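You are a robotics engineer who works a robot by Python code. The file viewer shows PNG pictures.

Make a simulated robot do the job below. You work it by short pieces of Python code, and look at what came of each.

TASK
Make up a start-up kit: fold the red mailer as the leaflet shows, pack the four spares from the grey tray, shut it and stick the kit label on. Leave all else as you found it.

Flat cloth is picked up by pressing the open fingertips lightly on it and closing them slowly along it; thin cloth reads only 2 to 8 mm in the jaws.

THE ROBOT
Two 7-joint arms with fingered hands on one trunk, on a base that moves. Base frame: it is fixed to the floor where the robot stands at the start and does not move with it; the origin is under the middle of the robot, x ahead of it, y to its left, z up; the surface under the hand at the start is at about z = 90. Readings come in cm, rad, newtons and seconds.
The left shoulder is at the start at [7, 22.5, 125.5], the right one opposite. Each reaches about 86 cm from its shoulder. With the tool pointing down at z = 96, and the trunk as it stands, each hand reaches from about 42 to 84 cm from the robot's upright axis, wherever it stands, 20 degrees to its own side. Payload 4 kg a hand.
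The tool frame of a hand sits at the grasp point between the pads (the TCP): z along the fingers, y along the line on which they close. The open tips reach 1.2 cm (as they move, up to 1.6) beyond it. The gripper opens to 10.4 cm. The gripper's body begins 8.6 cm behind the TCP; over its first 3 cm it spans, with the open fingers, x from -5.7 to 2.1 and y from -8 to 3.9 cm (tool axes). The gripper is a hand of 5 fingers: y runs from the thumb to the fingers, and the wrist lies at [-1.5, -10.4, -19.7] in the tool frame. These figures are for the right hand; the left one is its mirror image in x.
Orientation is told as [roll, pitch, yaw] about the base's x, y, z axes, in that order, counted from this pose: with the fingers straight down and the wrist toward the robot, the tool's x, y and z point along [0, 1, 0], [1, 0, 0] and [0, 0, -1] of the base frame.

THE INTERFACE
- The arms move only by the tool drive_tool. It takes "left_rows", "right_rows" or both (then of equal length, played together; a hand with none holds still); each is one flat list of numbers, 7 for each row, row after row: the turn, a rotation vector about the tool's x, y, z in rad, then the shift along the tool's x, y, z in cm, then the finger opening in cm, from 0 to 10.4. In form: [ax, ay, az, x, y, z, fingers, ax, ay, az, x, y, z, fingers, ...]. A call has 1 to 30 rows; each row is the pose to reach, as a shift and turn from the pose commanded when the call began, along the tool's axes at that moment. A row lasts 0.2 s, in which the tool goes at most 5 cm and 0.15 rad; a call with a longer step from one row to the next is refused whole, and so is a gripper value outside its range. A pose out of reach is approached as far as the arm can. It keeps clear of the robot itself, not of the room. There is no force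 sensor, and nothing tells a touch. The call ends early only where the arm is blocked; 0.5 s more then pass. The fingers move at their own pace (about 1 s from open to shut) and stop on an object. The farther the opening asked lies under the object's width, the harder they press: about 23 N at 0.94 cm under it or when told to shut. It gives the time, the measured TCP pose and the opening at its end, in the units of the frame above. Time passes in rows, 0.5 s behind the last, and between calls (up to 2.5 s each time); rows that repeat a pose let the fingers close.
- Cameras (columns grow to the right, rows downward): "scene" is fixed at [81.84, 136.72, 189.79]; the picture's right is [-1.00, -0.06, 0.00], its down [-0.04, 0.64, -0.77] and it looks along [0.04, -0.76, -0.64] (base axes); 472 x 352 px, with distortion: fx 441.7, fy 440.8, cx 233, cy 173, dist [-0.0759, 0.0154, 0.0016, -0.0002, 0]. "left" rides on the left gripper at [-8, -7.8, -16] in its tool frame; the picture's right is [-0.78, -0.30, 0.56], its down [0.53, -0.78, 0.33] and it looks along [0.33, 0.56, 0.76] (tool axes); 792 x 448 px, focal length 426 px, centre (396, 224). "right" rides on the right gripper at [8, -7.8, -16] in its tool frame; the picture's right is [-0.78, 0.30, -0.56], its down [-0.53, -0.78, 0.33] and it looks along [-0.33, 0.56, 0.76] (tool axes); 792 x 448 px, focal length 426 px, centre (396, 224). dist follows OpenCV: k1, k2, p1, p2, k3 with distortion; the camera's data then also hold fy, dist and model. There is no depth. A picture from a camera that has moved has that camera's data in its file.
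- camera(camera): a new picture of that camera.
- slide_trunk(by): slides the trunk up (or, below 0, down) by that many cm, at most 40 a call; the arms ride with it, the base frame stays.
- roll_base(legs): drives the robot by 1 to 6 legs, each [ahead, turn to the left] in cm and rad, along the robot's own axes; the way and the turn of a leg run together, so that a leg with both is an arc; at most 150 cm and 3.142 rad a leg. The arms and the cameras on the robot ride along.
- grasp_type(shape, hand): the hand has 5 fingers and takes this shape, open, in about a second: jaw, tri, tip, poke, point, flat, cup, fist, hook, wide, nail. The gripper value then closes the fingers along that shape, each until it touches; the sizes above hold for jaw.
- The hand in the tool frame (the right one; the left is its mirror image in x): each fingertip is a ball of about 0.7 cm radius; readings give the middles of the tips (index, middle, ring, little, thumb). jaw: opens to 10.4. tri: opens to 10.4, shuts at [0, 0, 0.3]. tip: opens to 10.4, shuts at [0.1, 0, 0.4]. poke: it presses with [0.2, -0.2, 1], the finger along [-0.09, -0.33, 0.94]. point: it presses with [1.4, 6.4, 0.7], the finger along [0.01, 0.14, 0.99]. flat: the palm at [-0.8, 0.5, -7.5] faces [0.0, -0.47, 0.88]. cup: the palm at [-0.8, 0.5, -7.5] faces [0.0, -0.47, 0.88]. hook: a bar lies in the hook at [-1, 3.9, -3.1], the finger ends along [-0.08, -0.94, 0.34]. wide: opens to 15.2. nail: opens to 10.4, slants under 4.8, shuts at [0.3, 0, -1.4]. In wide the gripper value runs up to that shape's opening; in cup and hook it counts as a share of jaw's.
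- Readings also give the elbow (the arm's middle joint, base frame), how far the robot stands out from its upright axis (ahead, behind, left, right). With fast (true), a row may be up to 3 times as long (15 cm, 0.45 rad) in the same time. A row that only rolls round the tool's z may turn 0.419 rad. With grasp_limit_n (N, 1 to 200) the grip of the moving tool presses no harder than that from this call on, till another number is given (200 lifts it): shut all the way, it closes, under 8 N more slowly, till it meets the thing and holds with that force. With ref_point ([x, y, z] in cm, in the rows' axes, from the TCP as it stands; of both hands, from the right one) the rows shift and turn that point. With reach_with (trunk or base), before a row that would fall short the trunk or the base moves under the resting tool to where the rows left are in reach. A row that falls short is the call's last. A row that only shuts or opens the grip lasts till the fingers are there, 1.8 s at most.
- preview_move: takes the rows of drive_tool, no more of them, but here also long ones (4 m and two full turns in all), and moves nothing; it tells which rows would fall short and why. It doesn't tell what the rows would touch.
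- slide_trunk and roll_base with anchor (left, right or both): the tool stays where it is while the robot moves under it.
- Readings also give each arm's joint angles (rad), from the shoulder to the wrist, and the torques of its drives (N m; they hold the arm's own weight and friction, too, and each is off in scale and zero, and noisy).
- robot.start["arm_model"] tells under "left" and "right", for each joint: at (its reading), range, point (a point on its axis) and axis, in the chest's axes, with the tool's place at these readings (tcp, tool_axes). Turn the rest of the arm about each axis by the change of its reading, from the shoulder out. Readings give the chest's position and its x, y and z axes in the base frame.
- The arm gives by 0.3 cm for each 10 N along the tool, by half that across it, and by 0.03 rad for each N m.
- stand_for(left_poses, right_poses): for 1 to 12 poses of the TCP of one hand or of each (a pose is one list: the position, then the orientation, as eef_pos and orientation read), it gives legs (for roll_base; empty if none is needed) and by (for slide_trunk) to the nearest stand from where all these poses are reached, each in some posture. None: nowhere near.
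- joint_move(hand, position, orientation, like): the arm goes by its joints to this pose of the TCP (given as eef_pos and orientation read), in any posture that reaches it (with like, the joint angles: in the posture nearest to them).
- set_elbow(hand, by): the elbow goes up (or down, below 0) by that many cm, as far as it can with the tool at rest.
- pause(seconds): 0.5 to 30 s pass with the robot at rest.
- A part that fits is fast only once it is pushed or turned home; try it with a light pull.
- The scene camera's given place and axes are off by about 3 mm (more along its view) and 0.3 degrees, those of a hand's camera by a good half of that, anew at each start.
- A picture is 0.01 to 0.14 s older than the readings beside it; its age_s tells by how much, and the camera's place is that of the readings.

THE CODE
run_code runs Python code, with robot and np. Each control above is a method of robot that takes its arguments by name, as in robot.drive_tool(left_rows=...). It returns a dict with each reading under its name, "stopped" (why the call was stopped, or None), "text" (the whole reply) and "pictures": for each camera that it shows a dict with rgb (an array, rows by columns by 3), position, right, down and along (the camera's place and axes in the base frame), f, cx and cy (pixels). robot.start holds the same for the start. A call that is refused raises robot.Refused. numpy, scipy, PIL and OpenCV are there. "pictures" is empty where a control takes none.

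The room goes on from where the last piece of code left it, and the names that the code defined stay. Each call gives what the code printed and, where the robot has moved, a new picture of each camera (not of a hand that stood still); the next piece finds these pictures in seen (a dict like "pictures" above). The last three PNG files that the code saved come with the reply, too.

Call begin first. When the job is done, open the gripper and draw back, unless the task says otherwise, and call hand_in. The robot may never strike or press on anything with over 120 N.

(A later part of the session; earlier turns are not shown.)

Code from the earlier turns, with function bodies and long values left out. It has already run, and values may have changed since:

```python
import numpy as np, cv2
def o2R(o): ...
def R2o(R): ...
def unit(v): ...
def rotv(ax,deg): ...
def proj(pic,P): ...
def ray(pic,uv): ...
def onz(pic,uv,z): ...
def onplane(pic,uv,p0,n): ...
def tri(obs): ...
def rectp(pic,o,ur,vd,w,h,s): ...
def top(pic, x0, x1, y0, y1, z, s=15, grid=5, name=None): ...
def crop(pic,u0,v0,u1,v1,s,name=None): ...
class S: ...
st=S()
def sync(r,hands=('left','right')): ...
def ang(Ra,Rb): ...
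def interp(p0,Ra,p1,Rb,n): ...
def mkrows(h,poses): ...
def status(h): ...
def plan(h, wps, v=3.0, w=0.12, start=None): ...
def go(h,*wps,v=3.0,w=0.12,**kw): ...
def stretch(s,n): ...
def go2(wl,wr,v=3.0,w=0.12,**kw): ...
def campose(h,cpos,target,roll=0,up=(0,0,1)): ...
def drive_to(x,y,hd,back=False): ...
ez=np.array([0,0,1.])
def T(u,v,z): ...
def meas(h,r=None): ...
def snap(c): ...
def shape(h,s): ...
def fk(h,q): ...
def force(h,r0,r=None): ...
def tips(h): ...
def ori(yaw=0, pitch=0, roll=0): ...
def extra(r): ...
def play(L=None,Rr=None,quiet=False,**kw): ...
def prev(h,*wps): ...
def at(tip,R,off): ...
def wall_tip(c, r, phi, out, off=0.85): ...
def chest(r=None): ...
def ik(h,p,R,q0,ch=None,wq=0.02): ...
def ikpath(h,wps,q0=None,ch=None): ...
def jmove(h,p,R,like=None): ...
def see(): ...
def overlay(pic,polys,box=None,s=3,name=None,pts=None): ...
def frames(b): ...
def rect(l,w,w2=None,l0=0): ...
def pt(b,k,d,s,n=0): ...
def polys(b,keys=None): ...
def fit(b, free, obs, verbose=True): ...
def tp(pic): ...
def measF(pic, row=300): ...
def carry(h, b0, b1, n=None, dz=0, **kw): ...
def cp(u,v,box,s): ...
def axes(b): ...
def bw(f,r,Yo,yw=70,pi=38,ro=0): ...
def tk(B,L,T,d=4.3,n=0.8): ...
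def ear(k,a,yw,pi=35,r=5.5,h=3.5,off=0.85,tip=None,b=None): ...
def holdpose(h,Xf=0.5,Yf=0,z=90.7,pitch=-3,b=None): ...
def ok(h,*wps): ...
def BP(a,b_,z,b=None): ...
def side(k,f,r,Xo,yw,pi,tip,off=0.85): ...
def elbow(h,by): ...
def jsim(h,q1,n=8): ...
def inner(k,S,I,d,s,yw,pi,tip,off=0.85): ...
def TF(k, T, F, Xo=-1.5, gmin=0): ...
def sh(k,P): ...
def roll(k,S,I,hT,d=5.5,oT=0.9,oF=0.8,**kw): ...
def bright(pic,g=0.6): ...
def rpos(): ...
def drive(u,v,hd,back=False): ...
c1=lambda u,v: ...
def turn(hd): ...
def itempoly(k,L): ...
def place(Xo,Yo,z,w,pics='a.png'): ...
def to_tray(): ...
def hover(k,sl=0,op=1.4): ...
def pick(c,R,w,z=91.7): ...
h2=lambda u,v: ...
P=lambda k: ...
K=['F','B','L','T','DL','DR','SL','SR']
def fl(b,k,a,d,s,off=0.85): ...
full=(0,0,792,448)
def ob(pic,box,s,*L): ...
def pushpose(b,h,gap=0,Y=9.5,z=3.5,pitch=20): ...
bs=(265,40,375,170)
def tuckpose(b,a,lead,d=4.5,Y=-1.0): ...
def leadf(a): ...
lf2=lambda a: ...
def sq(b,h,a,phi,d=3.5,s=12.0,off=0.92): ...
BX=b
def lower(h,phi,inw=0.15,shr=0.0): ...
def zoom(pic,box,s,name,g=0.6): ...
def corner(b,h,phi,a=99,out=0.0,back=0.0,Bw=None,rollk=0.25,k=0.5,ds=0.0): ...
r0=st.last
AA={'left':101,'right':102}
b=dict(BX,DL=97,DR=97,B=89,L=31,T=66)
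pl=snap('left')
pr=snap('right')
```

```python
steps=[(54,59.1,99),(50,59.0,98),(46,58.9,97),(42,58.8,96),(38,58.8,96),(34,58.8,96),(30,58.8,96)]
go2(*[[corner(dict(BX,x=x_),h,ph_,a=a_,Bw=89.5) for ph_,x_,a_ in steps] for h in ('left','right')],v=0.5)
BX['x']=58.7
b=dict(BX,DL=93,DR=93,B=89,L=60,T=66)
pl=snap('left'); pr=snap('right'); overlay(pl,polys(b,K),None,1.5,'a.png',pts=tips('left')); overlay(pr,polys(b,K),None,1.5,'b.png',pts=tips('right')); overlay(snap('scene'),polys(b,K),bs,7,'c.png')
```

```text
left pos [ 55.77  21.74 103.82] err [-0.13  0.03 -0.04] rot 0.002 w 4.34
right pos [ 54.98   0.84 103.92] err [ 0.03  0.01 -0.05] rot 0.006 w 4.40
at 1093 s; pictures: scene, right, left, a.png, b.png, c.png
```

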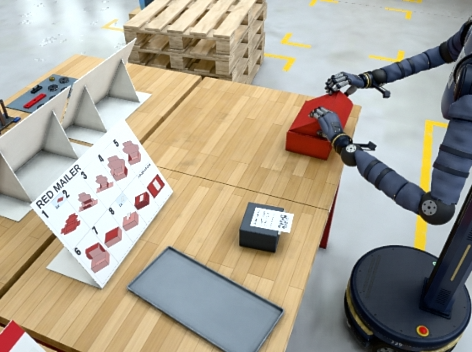

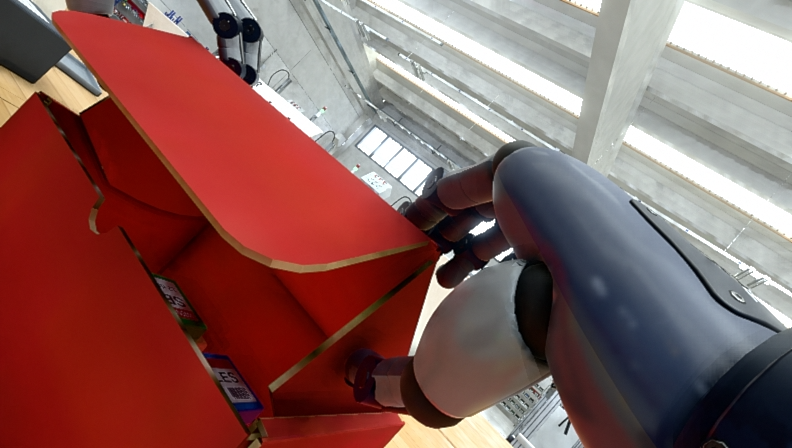

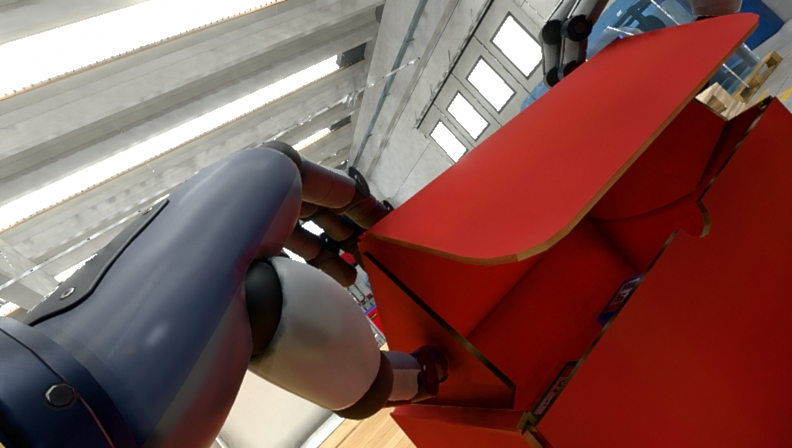

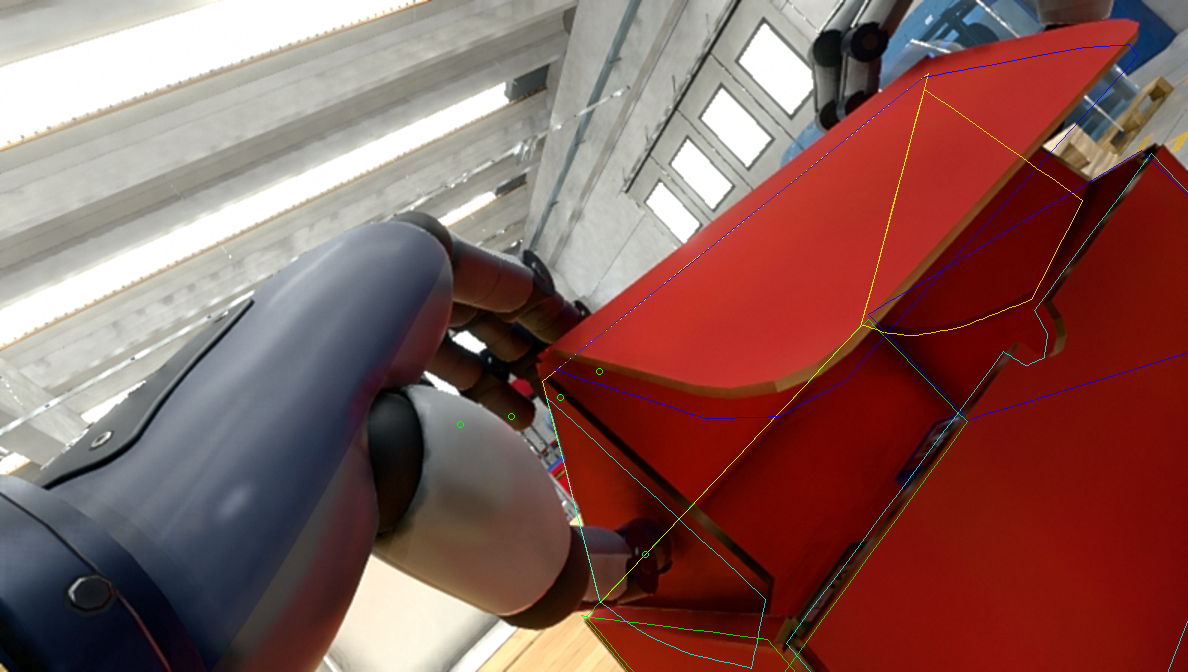

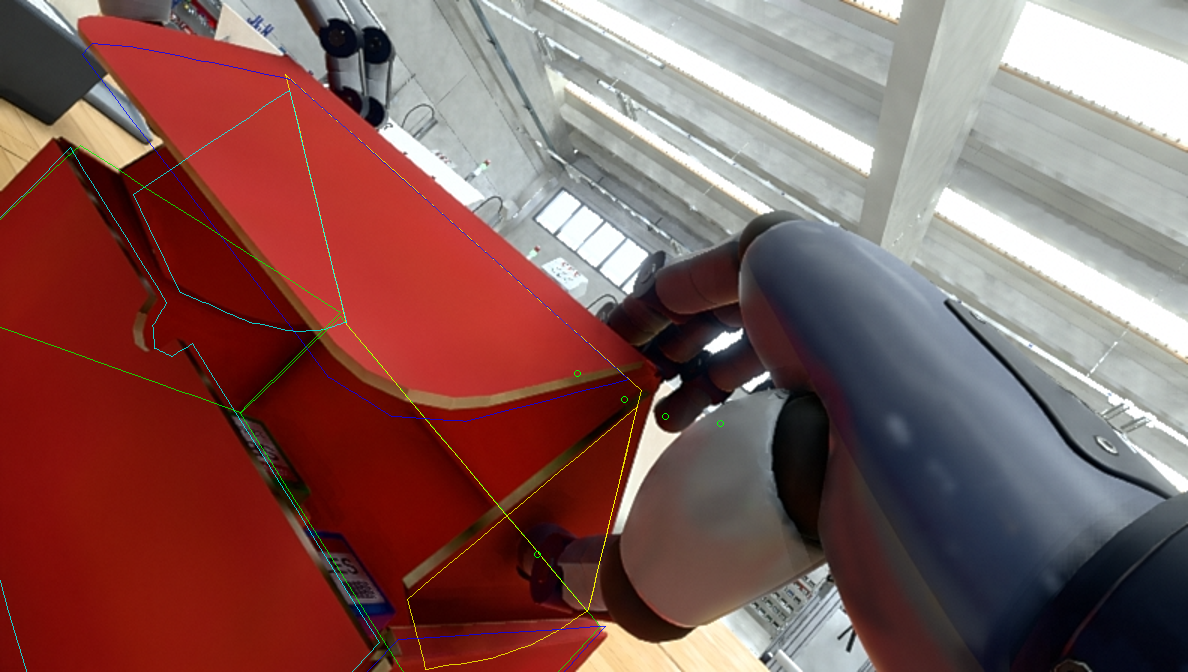

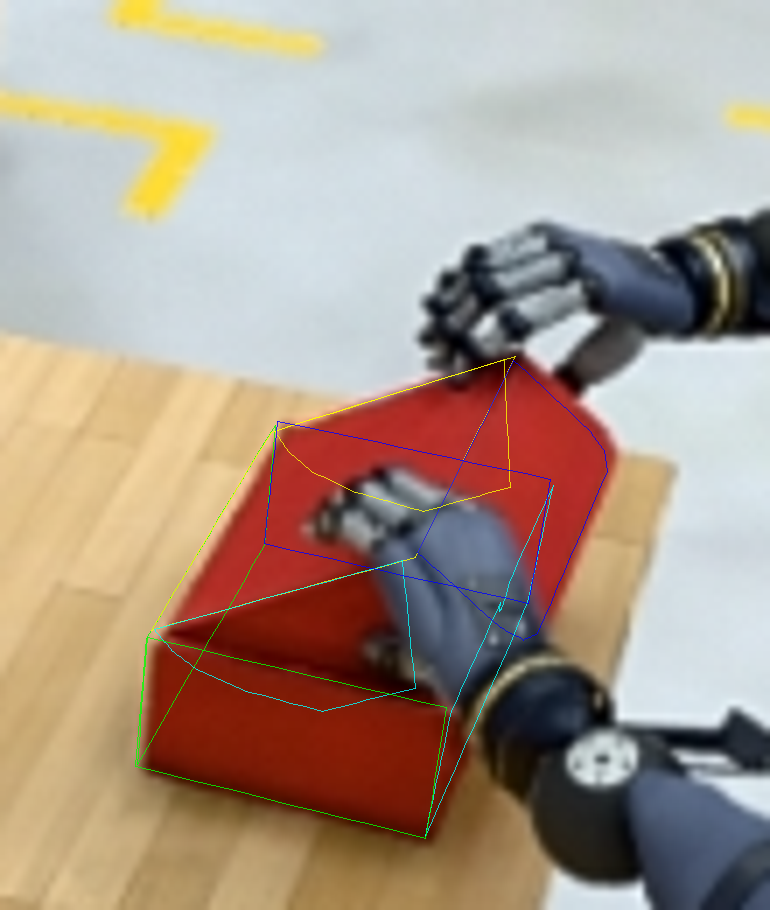

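```python
robot_steps=[(30,0.9),(36,1.2),(42,1.4),(48,1.6),(54,1.8),(60,2.0)]
go2(*[[corner(BX,h,ph_,a=96,Bw=88,out=o if ph_<50 else o) for ph_,o in robot_steps] for h in ('left','right')],v=0.6)
go2(*[[corner(BX,h,60,a=96,Bw=88,out=7)] for h in ('left','right')],v=1.2)
b=dict(BX,DL=89,DR=89,B=86,L=45,T=66)
pl=snap('left'); pr=snap('right'); ps=snap('scene'); overlay(pl,polys(b,K),None,1.5,'a.png'); overlay(pr,polys(b,K),None,1.5,'b.png'); overlay(ps,polys(b,K),bs,7,'c.png')
```

```text
left pos [ 60.06  23.53 108.96] err [-0.12  0.04  0.04] rot 0.004 w 4.35
right pos [ 59.06  -1.51 108.95] err [-0.03 -0.14 -0.05] rot 0.003 w 4.30
left pos [ 60.43  28.48 108.91] err [ 0.02 -0.01 -0.01] rot 0.002 w 4.35
right pos [ 58.86  -6.38 109.06] err [ 0.01 -0.02  0.06] rot 0.004 w 4.30
at 1100 s; pictures: scene, right, left, a.png, b.png, c.png
```

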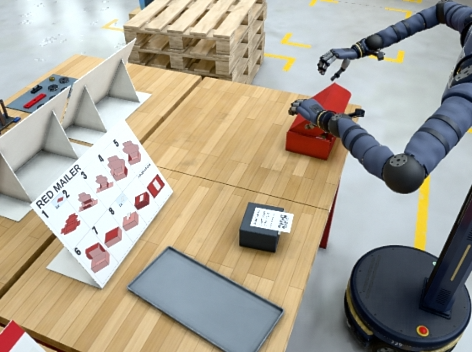

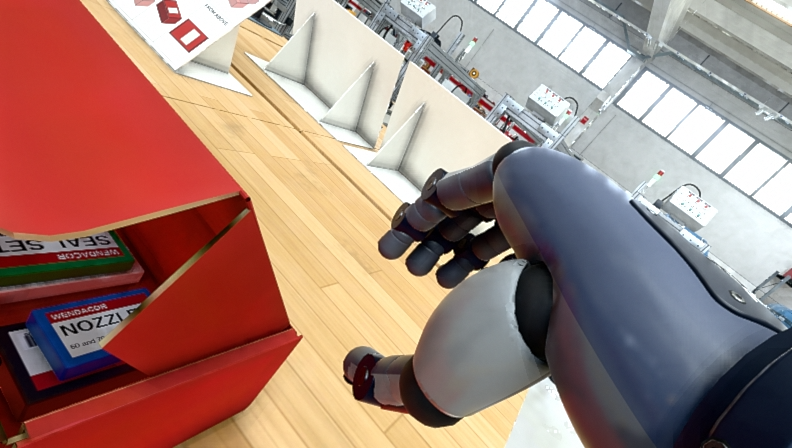

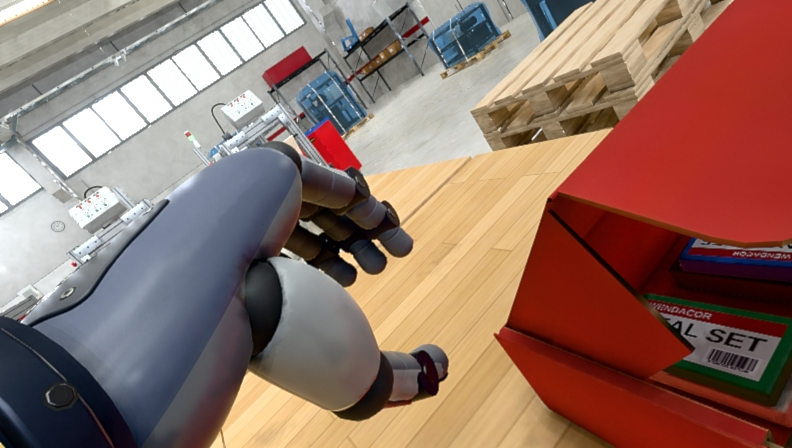

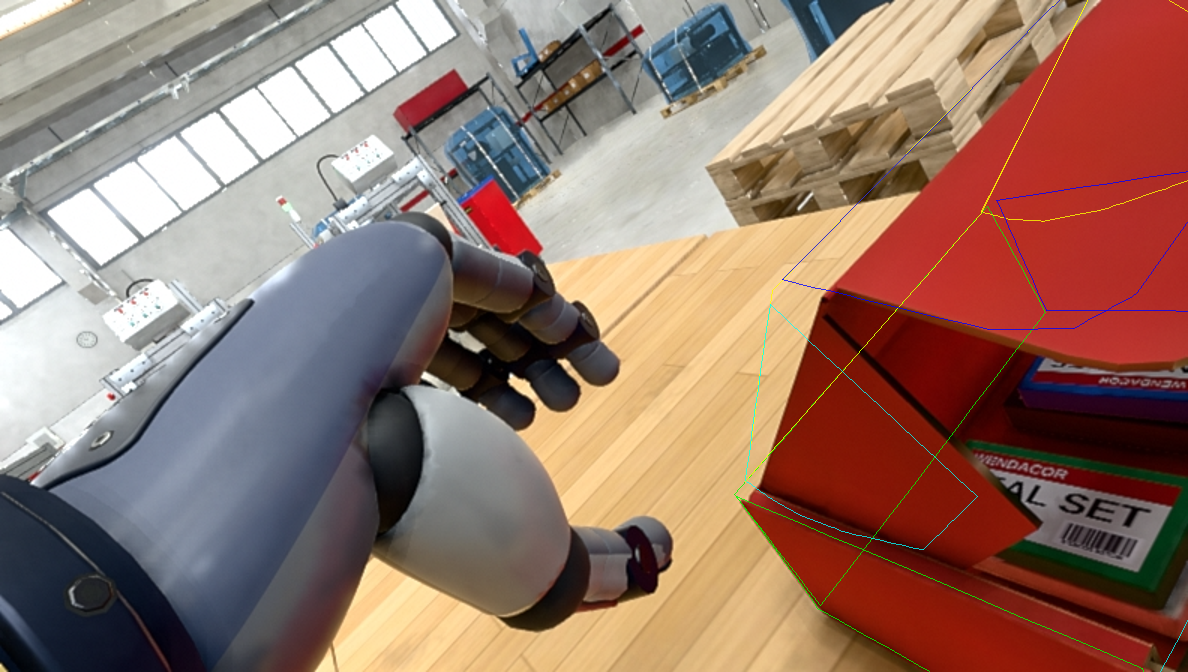

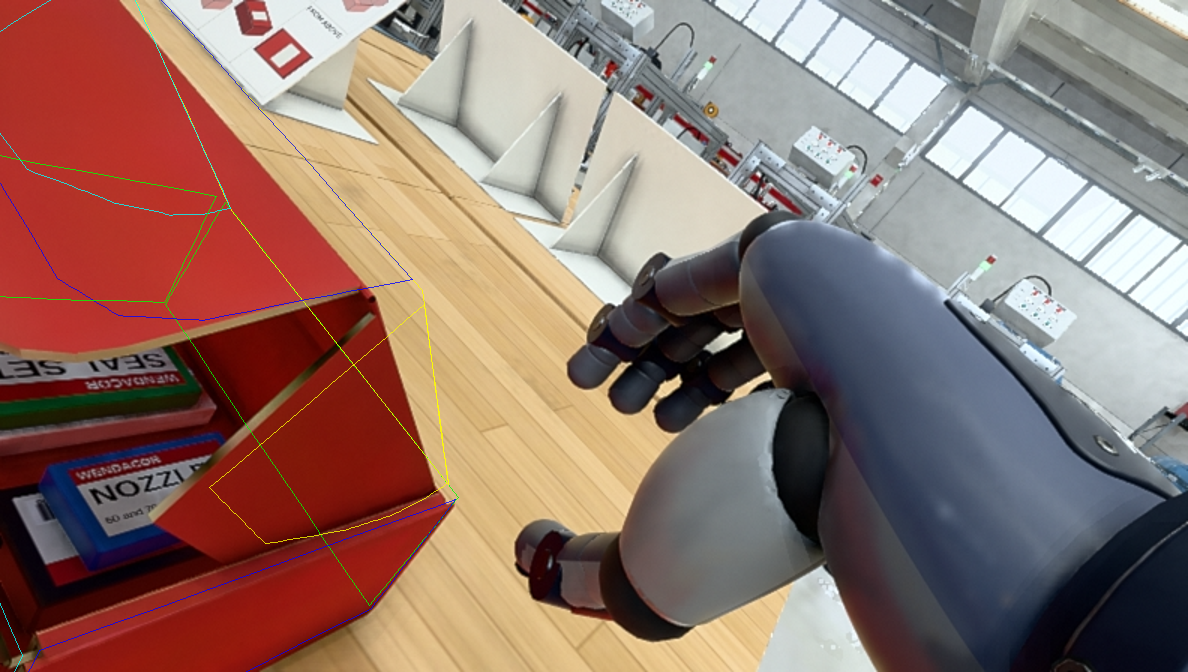

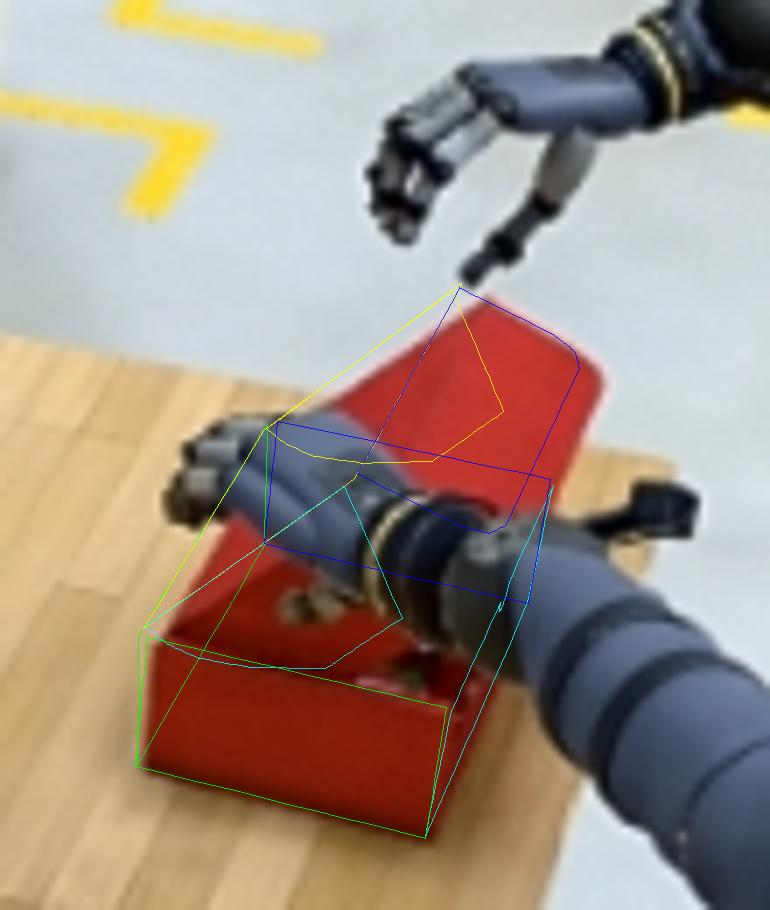

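```python
obs=ob(pl,full,1.5,(822,299,'L',15.4,11.15),(1040,523,'DL',7.3,12.1),(741,501,'SL',8.5,8.0),(822,610,'base',8.0,12.2),(1000,343,'T',(0,10.65),(5.7,10.65)))+\
    ob(pr,full,1.5,(376,298,'L',15.4,-11.15),(153,520,'DR',7.3,12.1),(455,503,'SR',8.5,8.0),(368,613,'base',8.0,-12.2),(200,332,'T',(0,-10.65),(5.7,-10.65)),(37,634,'SR',8.5,-8.0))
BX=fit(dict(b,L=47,B=89),['x','y','yaw','B','L','T'],obs[:-1]); yb=BX['yaw']; o_,X_,Y_=axes(BX)
overlay(ps,polys(BX,K),bs,7,'c.png')
# left: stop behind the back wall
Rs=ori(yb-55,0,0); Rs=rotv(X_,-18)@Rs; print(np.round(Rs[:,2],2))
tiL=np.array([-0.6,3.9,0.38])
ptip=pt(BX,'B',4.6,8.6,-0.95); ps_=at(ptip,Rs,tiL)
rel=lambda p:np.round([(p-o_)@X_,(p-o_)@Y_,p[2]],1).tolist()
print([rel(ps_+Rs@v) for v in (tiL,[0,-4,0.3],[1.5,-10.4,-19.7],[-8,-7.8,-16],[4.3,3.8,-1.2],[-2.4,2,-8],[-0.6,4.5,-4])])
wl=[(ps_+X_*3+Y_*5+ez*10,Rs),(ps_+X_*2+Y_*1,Rs),(ps_,Rs)]
print(prev('left',*wl)); ikpath('left',wl)
def jawtips(w):  # right hand: middle finger and thumb centres for an opening
    return np.array([-1.1,w/2+0.75,0.38]),np.array([0,-w/2-0.75,0.28])
def tuckin(b,phi,th_,dt=4.6,sl=11.0,Y=4.0,gapT=0,gapL=0):
    c=dict(b,L=180-phi-b['B'],T=th_)
    Tm=pt(c,'T',dt,Y,-0.92-gapT); Fm=pt(c,'L',sl,Y,-0.92-gapL); v=Fm-Tm; D=np.linalg.norm(v)
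    pitch=np.degrees(np.arctan2(v[2],v@axes(b)[1])); R=ori(b['yaw'],pitch); w=D-1.5
    return Tm-R@jawtips(w)[1],R,float(min(w,10.4))
wr=[tuckin(BX,44,64,gapT=1,gapL=2,dt=5.2),tuckin(BX,44,66,dt=5.2),tuckin(BX,34,66,dt=5.2),tuckin(BX,33,85,dt=4.9),tuckin(BX,33,104),tuckin(BX,23,100)]
print([(rel(p_),round(w_,1),round(np.degrees(np.arcsin(R_[2,1])))) for p_,R_,w_ in wr])
print(prev('right',*[w_[:2] for w_ in wr])); ikpath('right',wr)
```

```text
{'x': 58.37, 'y': 10.95, 'yaw': -2.58, 'B': 92.07, 'L': 41.21, 'T': 69.9} res [ 1.  -0.  -0.9 -0.3  0.2 -3.2  0.8  0.7  1.3 -1.4  1.5 -0.2 -3.3 -1.
 -1.7  0.1 -0.7  1.3]
[-0.01 -0.31 -0.95]
[[8.7, 8.6, 95.1], [4.7, 15.1, 93.1], [2.3, 27.1, 110.2], [-4.0, 18.7, 109.0], [12.7, 11.8, 95.7], [6.2, 11.7, 102.9], [9.1, 9.5, 99.4]]
every row is in reach
[ 1.46  0.74 -1.91  1.3  -0.59  0.49  2.15] 0.0 0.0 elbow [ 41.  59. 133.]
[ 1.19  0.6  -1.77  1.14 -0.63  0.42  2.03] 0.0 0.0 elbow [ 42.  55. 125.]
[ 1.21  0.63 -1.81  1.25 -0.67  0.34  2.1 ] 0.0 0.0 elbow [ 42.  56. 126.]
[([-3.6, 4.0, 109.2], 9.3, -5), ([-4.1, 4.0, 107.9], 7.6, -8), ([-5.5, 4.0, 105.7], 7.6, 2), ([-5.1, 4.0, 104.8], 6.6, 12), ([-4.4, 4.0, 104.5], 5.5, 20), ([-5.4, 4.0, 102.3], 5.7, 28)]
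every row is in reach
[ 1.53  0.32 -1.73  1.87  0.93 -1.41  1.59] 0.0 0.0 elbow [ 41. -16. 135.]
[ 1.52  0.32 -1.74  1.84  0.97 -1.38  1.57] 0.0 0.0 elbow [ 41. -16. 134.]
[ 1.45  0.32 -1.8   1.97  0.67 -1.45  1.75] 0.0 0.0 elbow [ 41. -16. 132.]
[ 1.36  0.32 -1.83  2.02  0.4  -1.54  1.81] 0.0 0.0 elbow [ 40. -16. 129.]
[ 1.21  0.33 -1.79  2.02  0.13 -1.61  1.77] 0.0 0.0 elbow [ 39. -16. 125.]
[ 0.81  0.36 -1.56  2.01 -0.33 -1.6   1.52] 0.0 0.0 elbow [ 32. -16. 114.]
at 1100 s; pictures: scene, c.png
```

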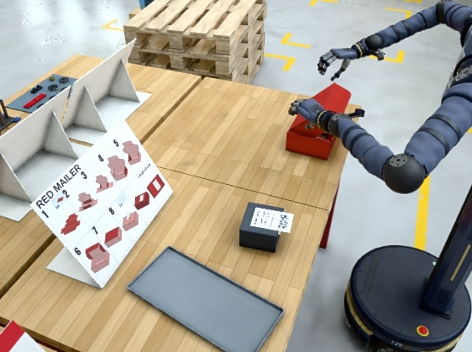

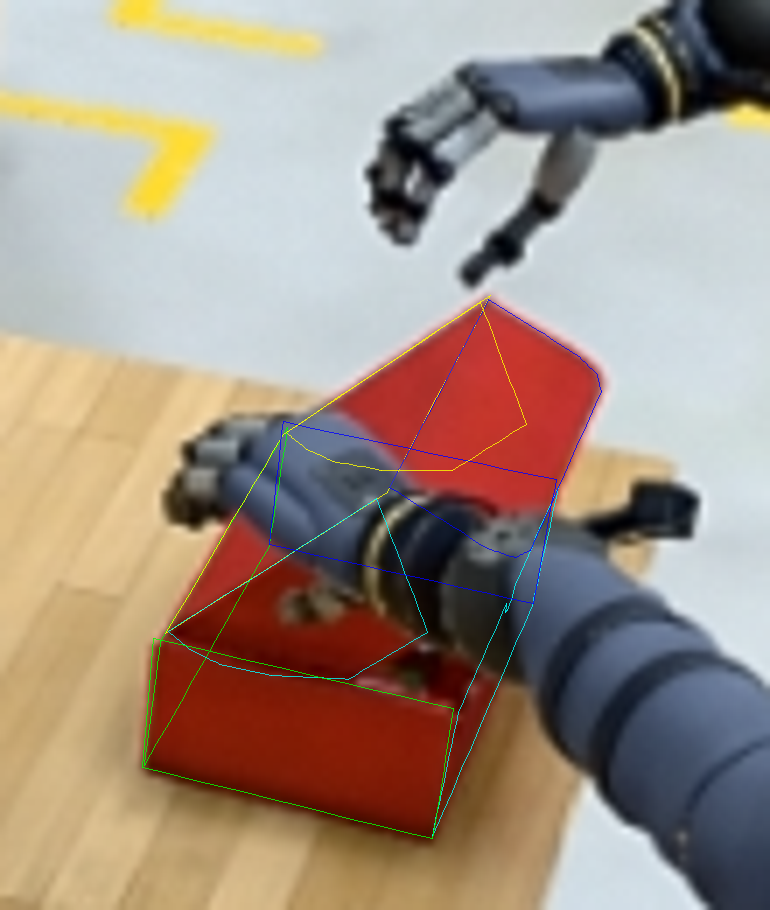

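```python
ptip=BP(9.05,8.6,95.0); ps_=at(ptip,Rs,tiL)
wl=[(ps_+X_*3+Y_*6+ez*12,Rs,6.3),(ps_+X_*2+Y_*1,Rs)]
ph1=180-BX['B']-BX['L']
p_,R_,w_=tuckin(BX,ph1,66,gapT=1.0,gapL=1.5,dt=5.2)
wr=[(BP(-2,-16,118),ori(yb+20,10,5),w_),(p_+ez*6,R_),(p_,R_)]
ok('left',*[w[:2] for w in wl]); ok('right',*[w[:2] for w in wr])
go('left',*wl,v=1.5); go('left',(ps_,Rs),v=0.5); print(st.last['left_fingertips'], rel(tips('left')[0]))
go('right',*wr,v=1.5); print(st.last['right_fingertips'],w_)
pl=snap('left'); pr=snap('right'); ps=snap('scene'); overlay(pl,polys(BX,K),None,1.5,'a.png',pts=tips('left')); overlay(pr,polys(BX,K),None,1.5,'b.png',pts=tips('right'))
```

```text
left pos [68.16 23.59 94.18] err [-0.09 -0.01 -0.09] rot 0.002 w 6.29
left pos [66.21 22.75 94.3 ] err [0.   0.06 0.03] rot 0.001 w 6.29
[[-0.59, 3.85, 0.32], [1.07, 3.88, 0.35], [2.81, 3.88, -0.07], [4.23, 4.17, -1.21], [-0.02, -4.0, 0.28]] [9.0, 8.7, 95.1]
right pos [ 55.3   15.12 109.43] err [-0.01  0.03  0.02] rot 0.004 w 9.07
[[0.55, 5.27, 0.4], [-1.13, 5.1, 0.44], [-2.86, 5.13, 0.12], [-4.21, 5.17, -1.57], [0.02, -5.32, 0.29]] 8.950010652657362
at 1110 s; pictures: scene, right, left, a.png, b.png
```

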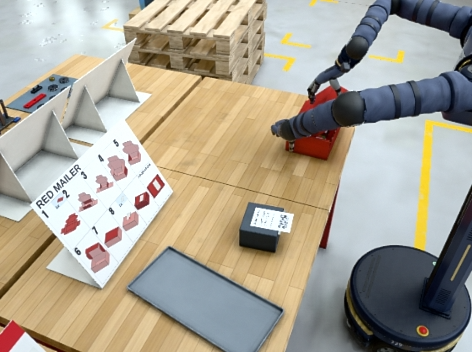

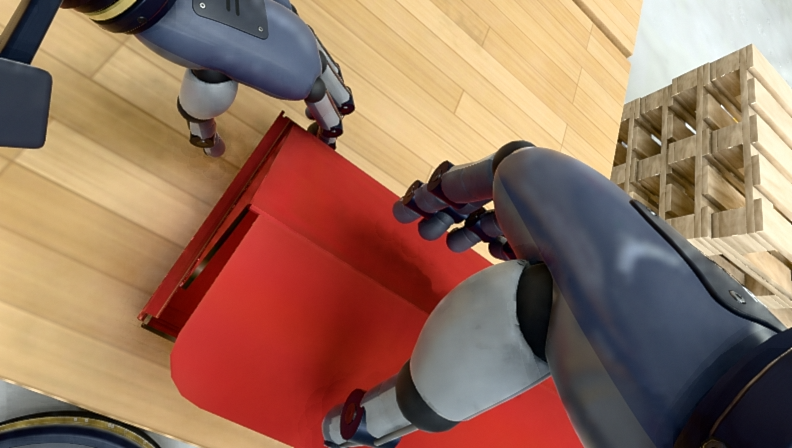

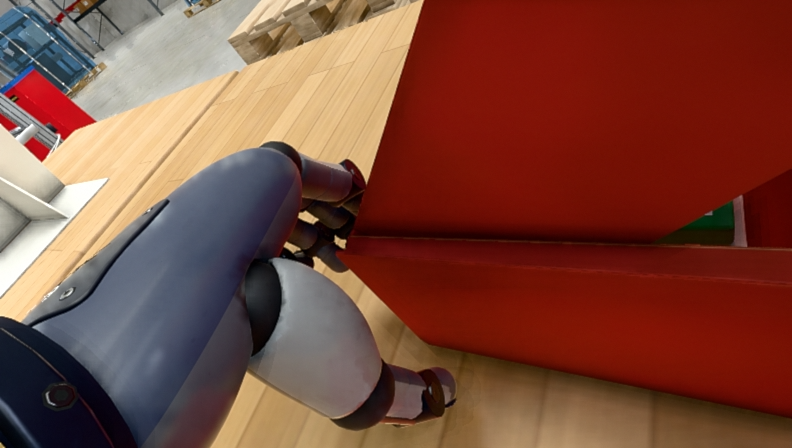

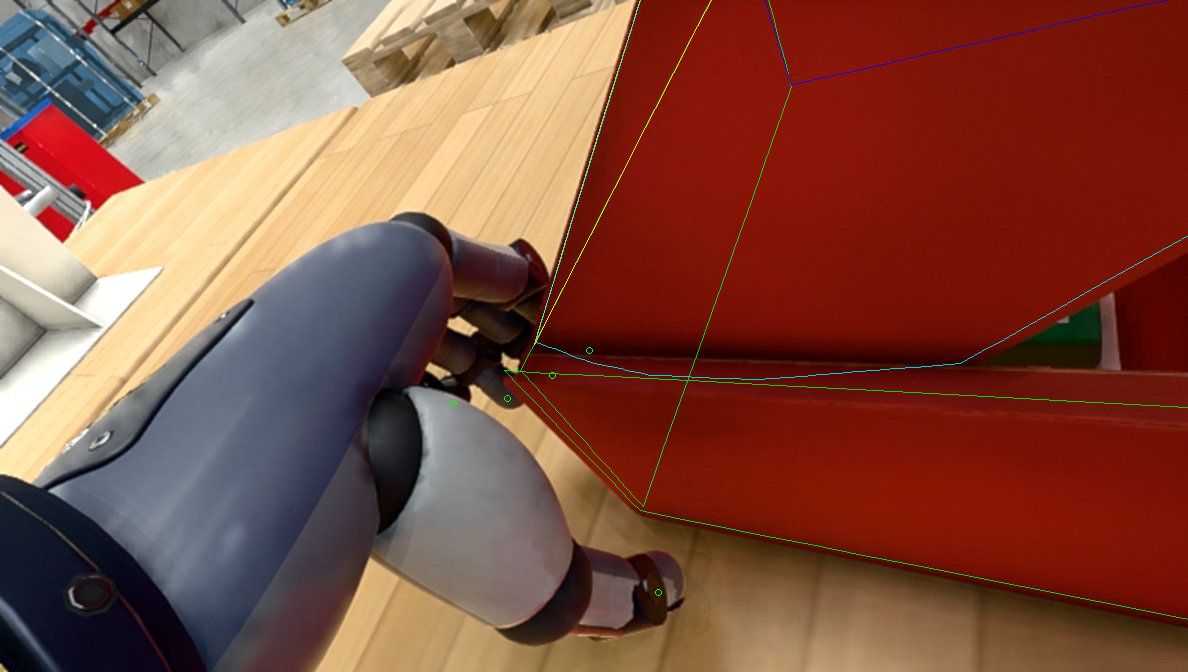

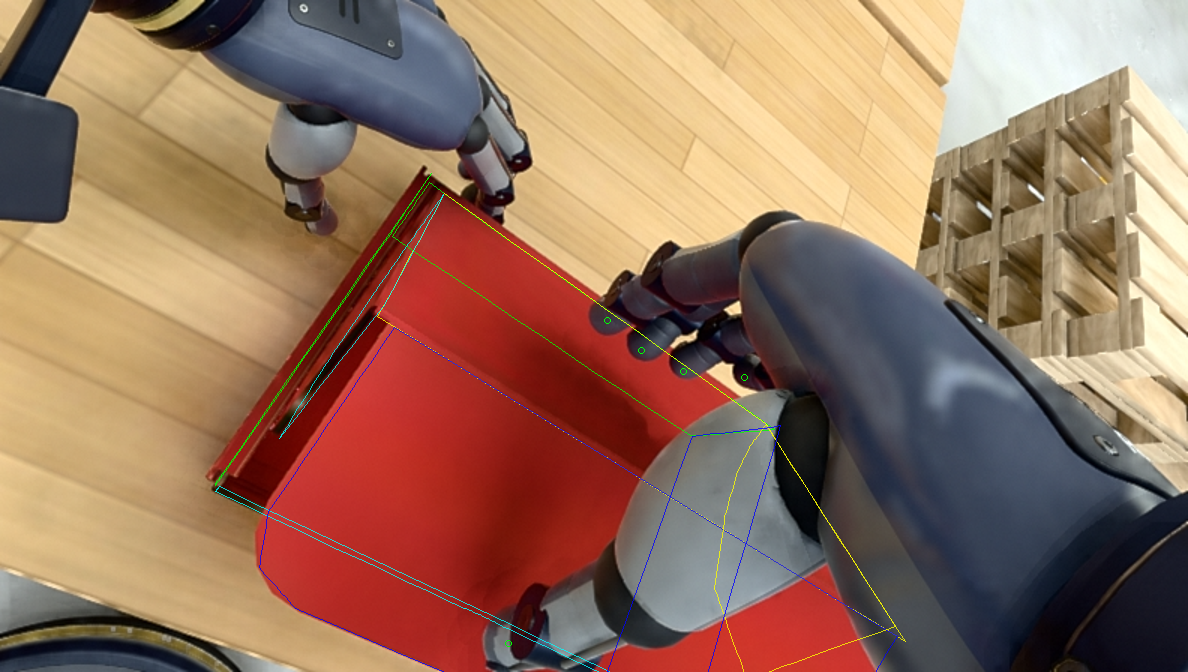

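```python
b0=dict(BX,B=91)
path=[(ph1,68,5.2),(42,69,5.2),(38,72,5.2),(36,78,5.1),(35,85,5.0),(35,92,4.9),(35,98,4.8),(35,104,4.7),(35,109,4.6)]
go('right',*[tuckin(b0,ph_,t_,dt=d_) for ph_,t_,d_ in path],v=0.4,w=0.05)
print(st.last['right_fingertips'],st.grip)
b=dict(b0,L=180-35-91,T=105)
pl=snap('left'); pr=snap('right'); ps=snap('scene'); overlay(pl,polys(b,K),None,1.5,'a.png',pts=tips('left')); overlay(pr,polys(b,K),None,1.5,'b.png',pts=tips('right')); overlay(ps,polys(b,K),bs,7,'c.png')
```

```text
right pos [ 54.46  15.24 104.92] err [-0.17  0.12  0.15] rot 0.005 w 5.40
[[0.65, 3.42, 0.45], [-1.08, 3.6, 0.37], [-2.71, 3.52, -0.03], [-4.17, 3.34, -1.23], [-0.01, -3.25, 0.3]] {'left': 6.3, 'right': 5.226270176804084}
at 1115 s; pictures: scene, right, a.png, b.png, c.png
```

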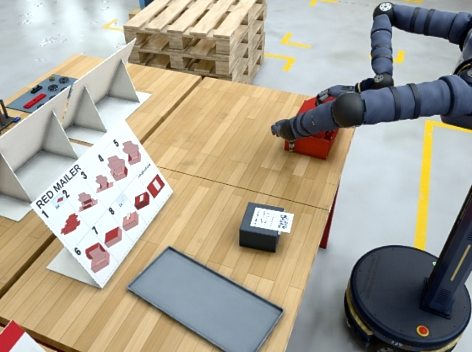

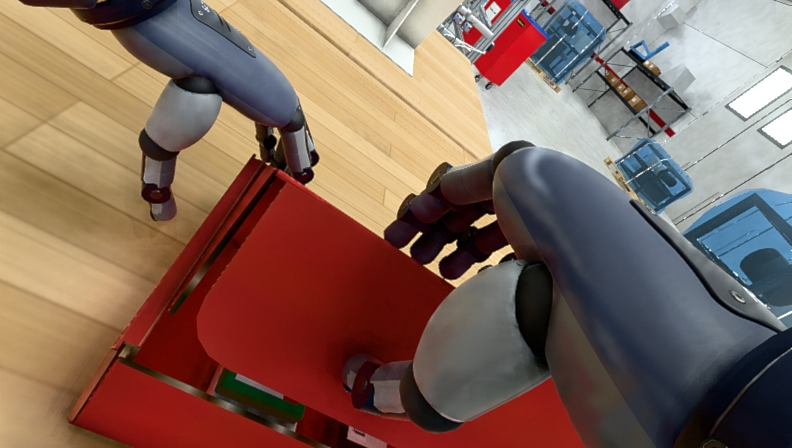

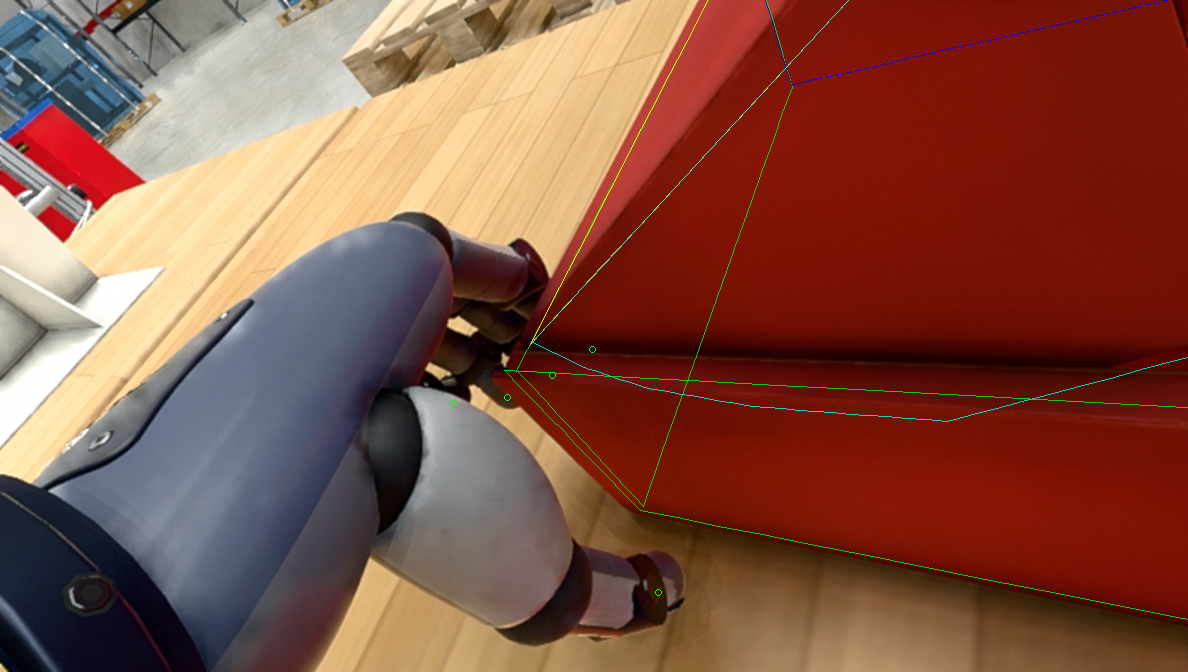

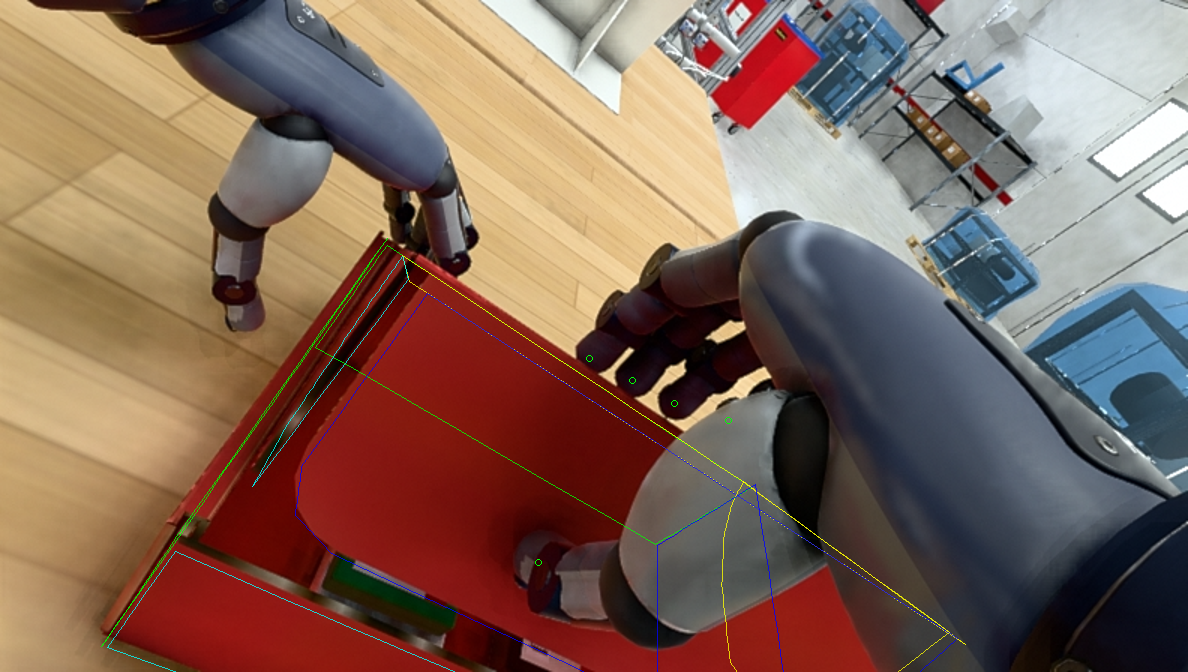

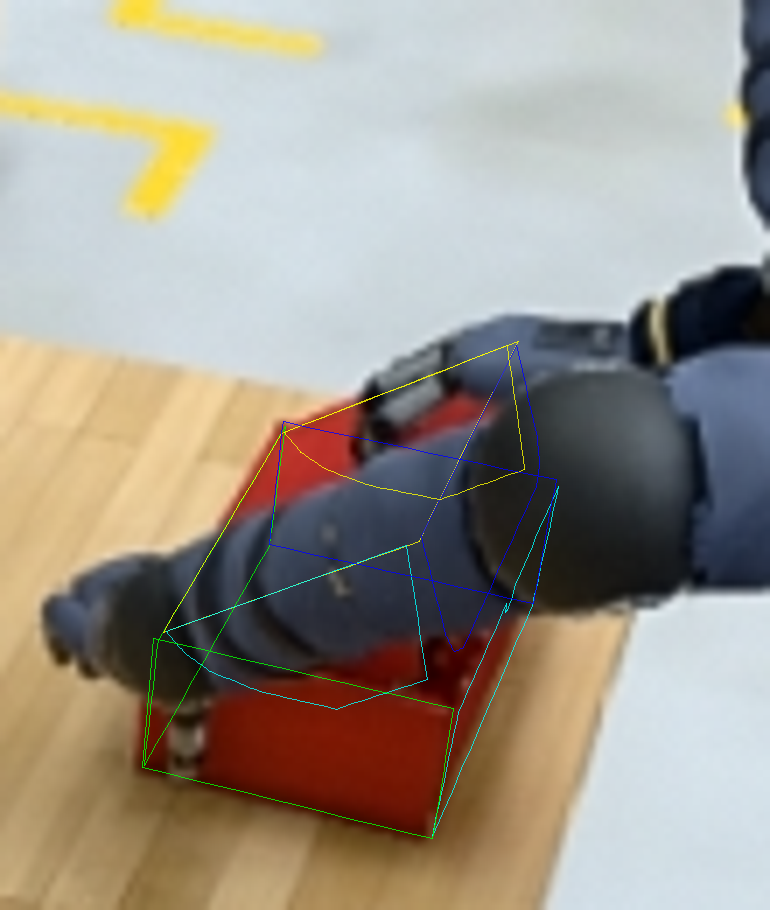

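```python
b0=dict(BX,B=90.5,x=58.72); BX['x']=58.72; o_,X_,Y_=axes(BX)
go('right',*[tuckin(b0,ph_,t_,dt=4.6) for ph_,t_ in ((35,109),(34,111),(32,111),(30,111))],v=0.3,w=0.05)
b=dict(b0,L=180-30.5-90.5,T=107)
pr=snap('right'); overlay(pr,polys(b,K),(40,220,400,448),4,'b.png',pts=tips('right')); zoom(pr,(40,220,400,448),4,'a.png',g=0.7)
```

```text
right pos [ 54.37  15.19 103.9 ] err [-0.27  0.05  0.2 ] rot 0.009 w 5.15
at 1116 s; pictures: scene, right, b.png, a.png
```

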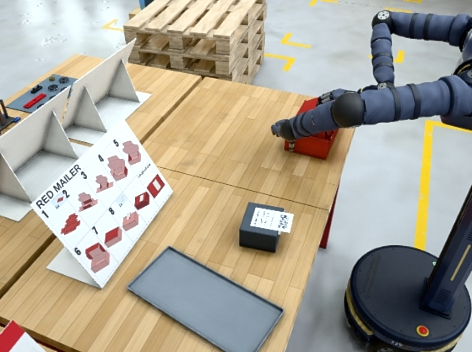

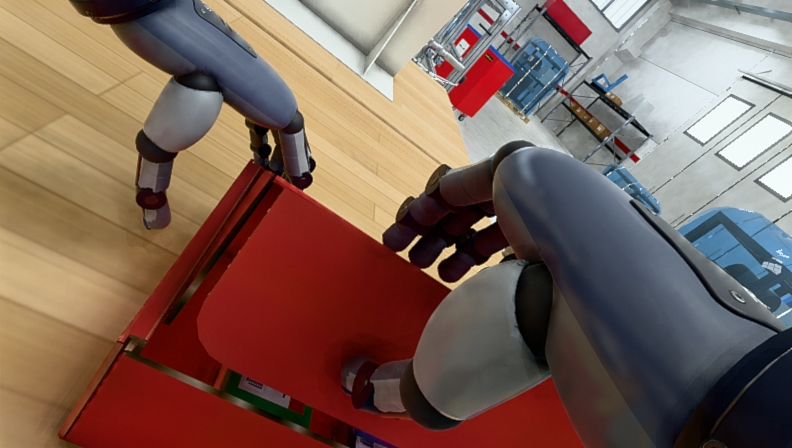

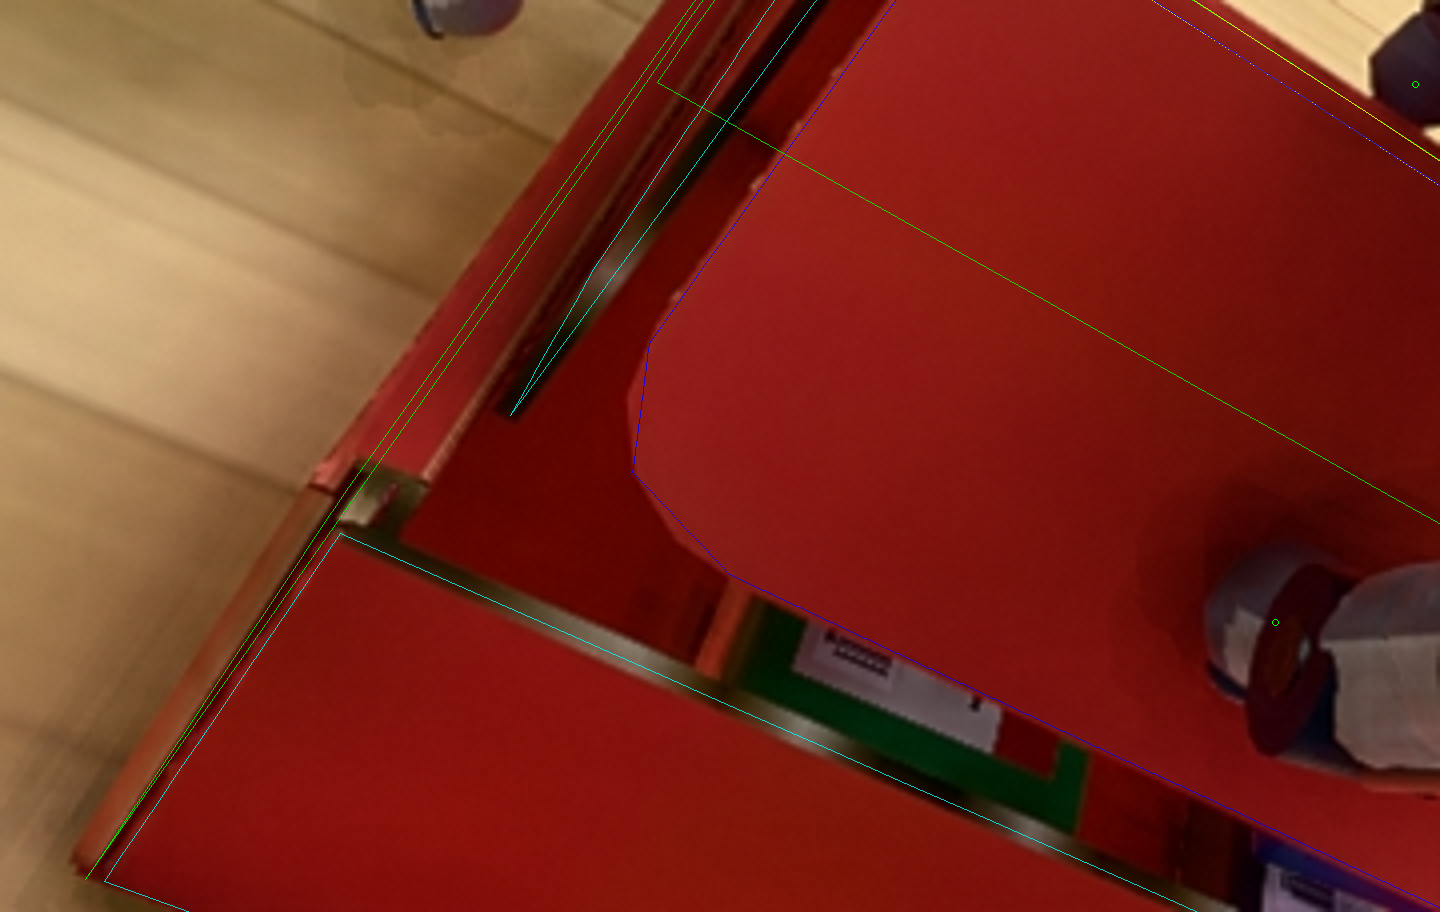

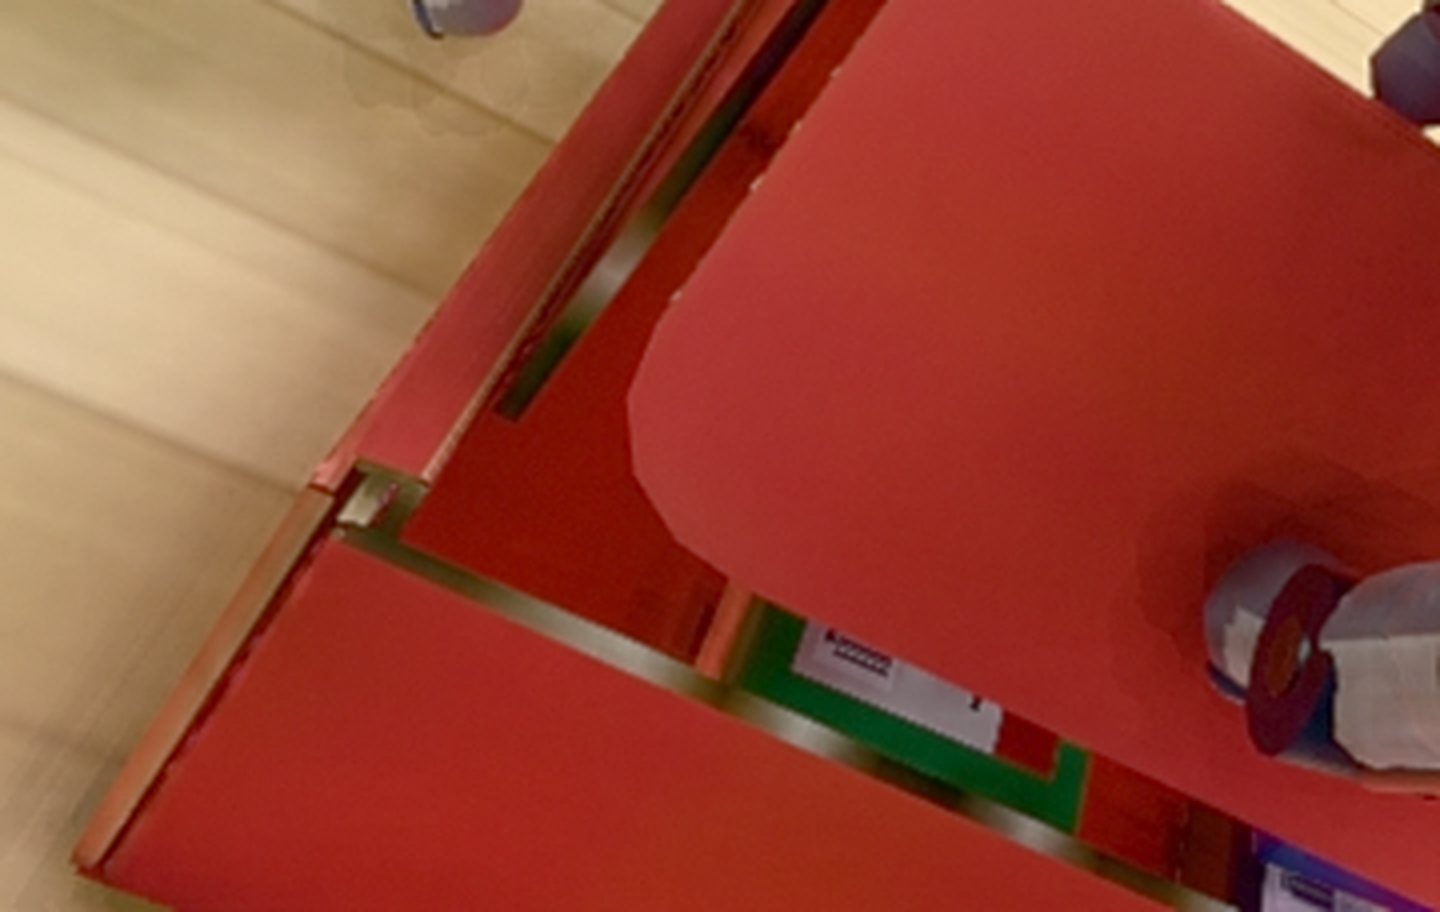

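```python
go('right',*[tuckin(b0,ph_,t_,dt=d_) for ph_,t_,d_ in ((28,111,4.6),(26,109,4.5),(24,106,4.4),(22,103,4.3))],v=0.4,w=0.05)
b=dict(b0,L=180-22.5-90.5,T=100)
pr=snap('right'); overlay(pr,polys(b,K),(40,220,400,448),4,'b.png',pts=tips('right'))
```

```text
right pos [ 53.66  15.19 102.36] err [-0.13  0.02  0.15] rot 0.005 w 5.09
at 1119 s; pictures: scene, right, b.png
```

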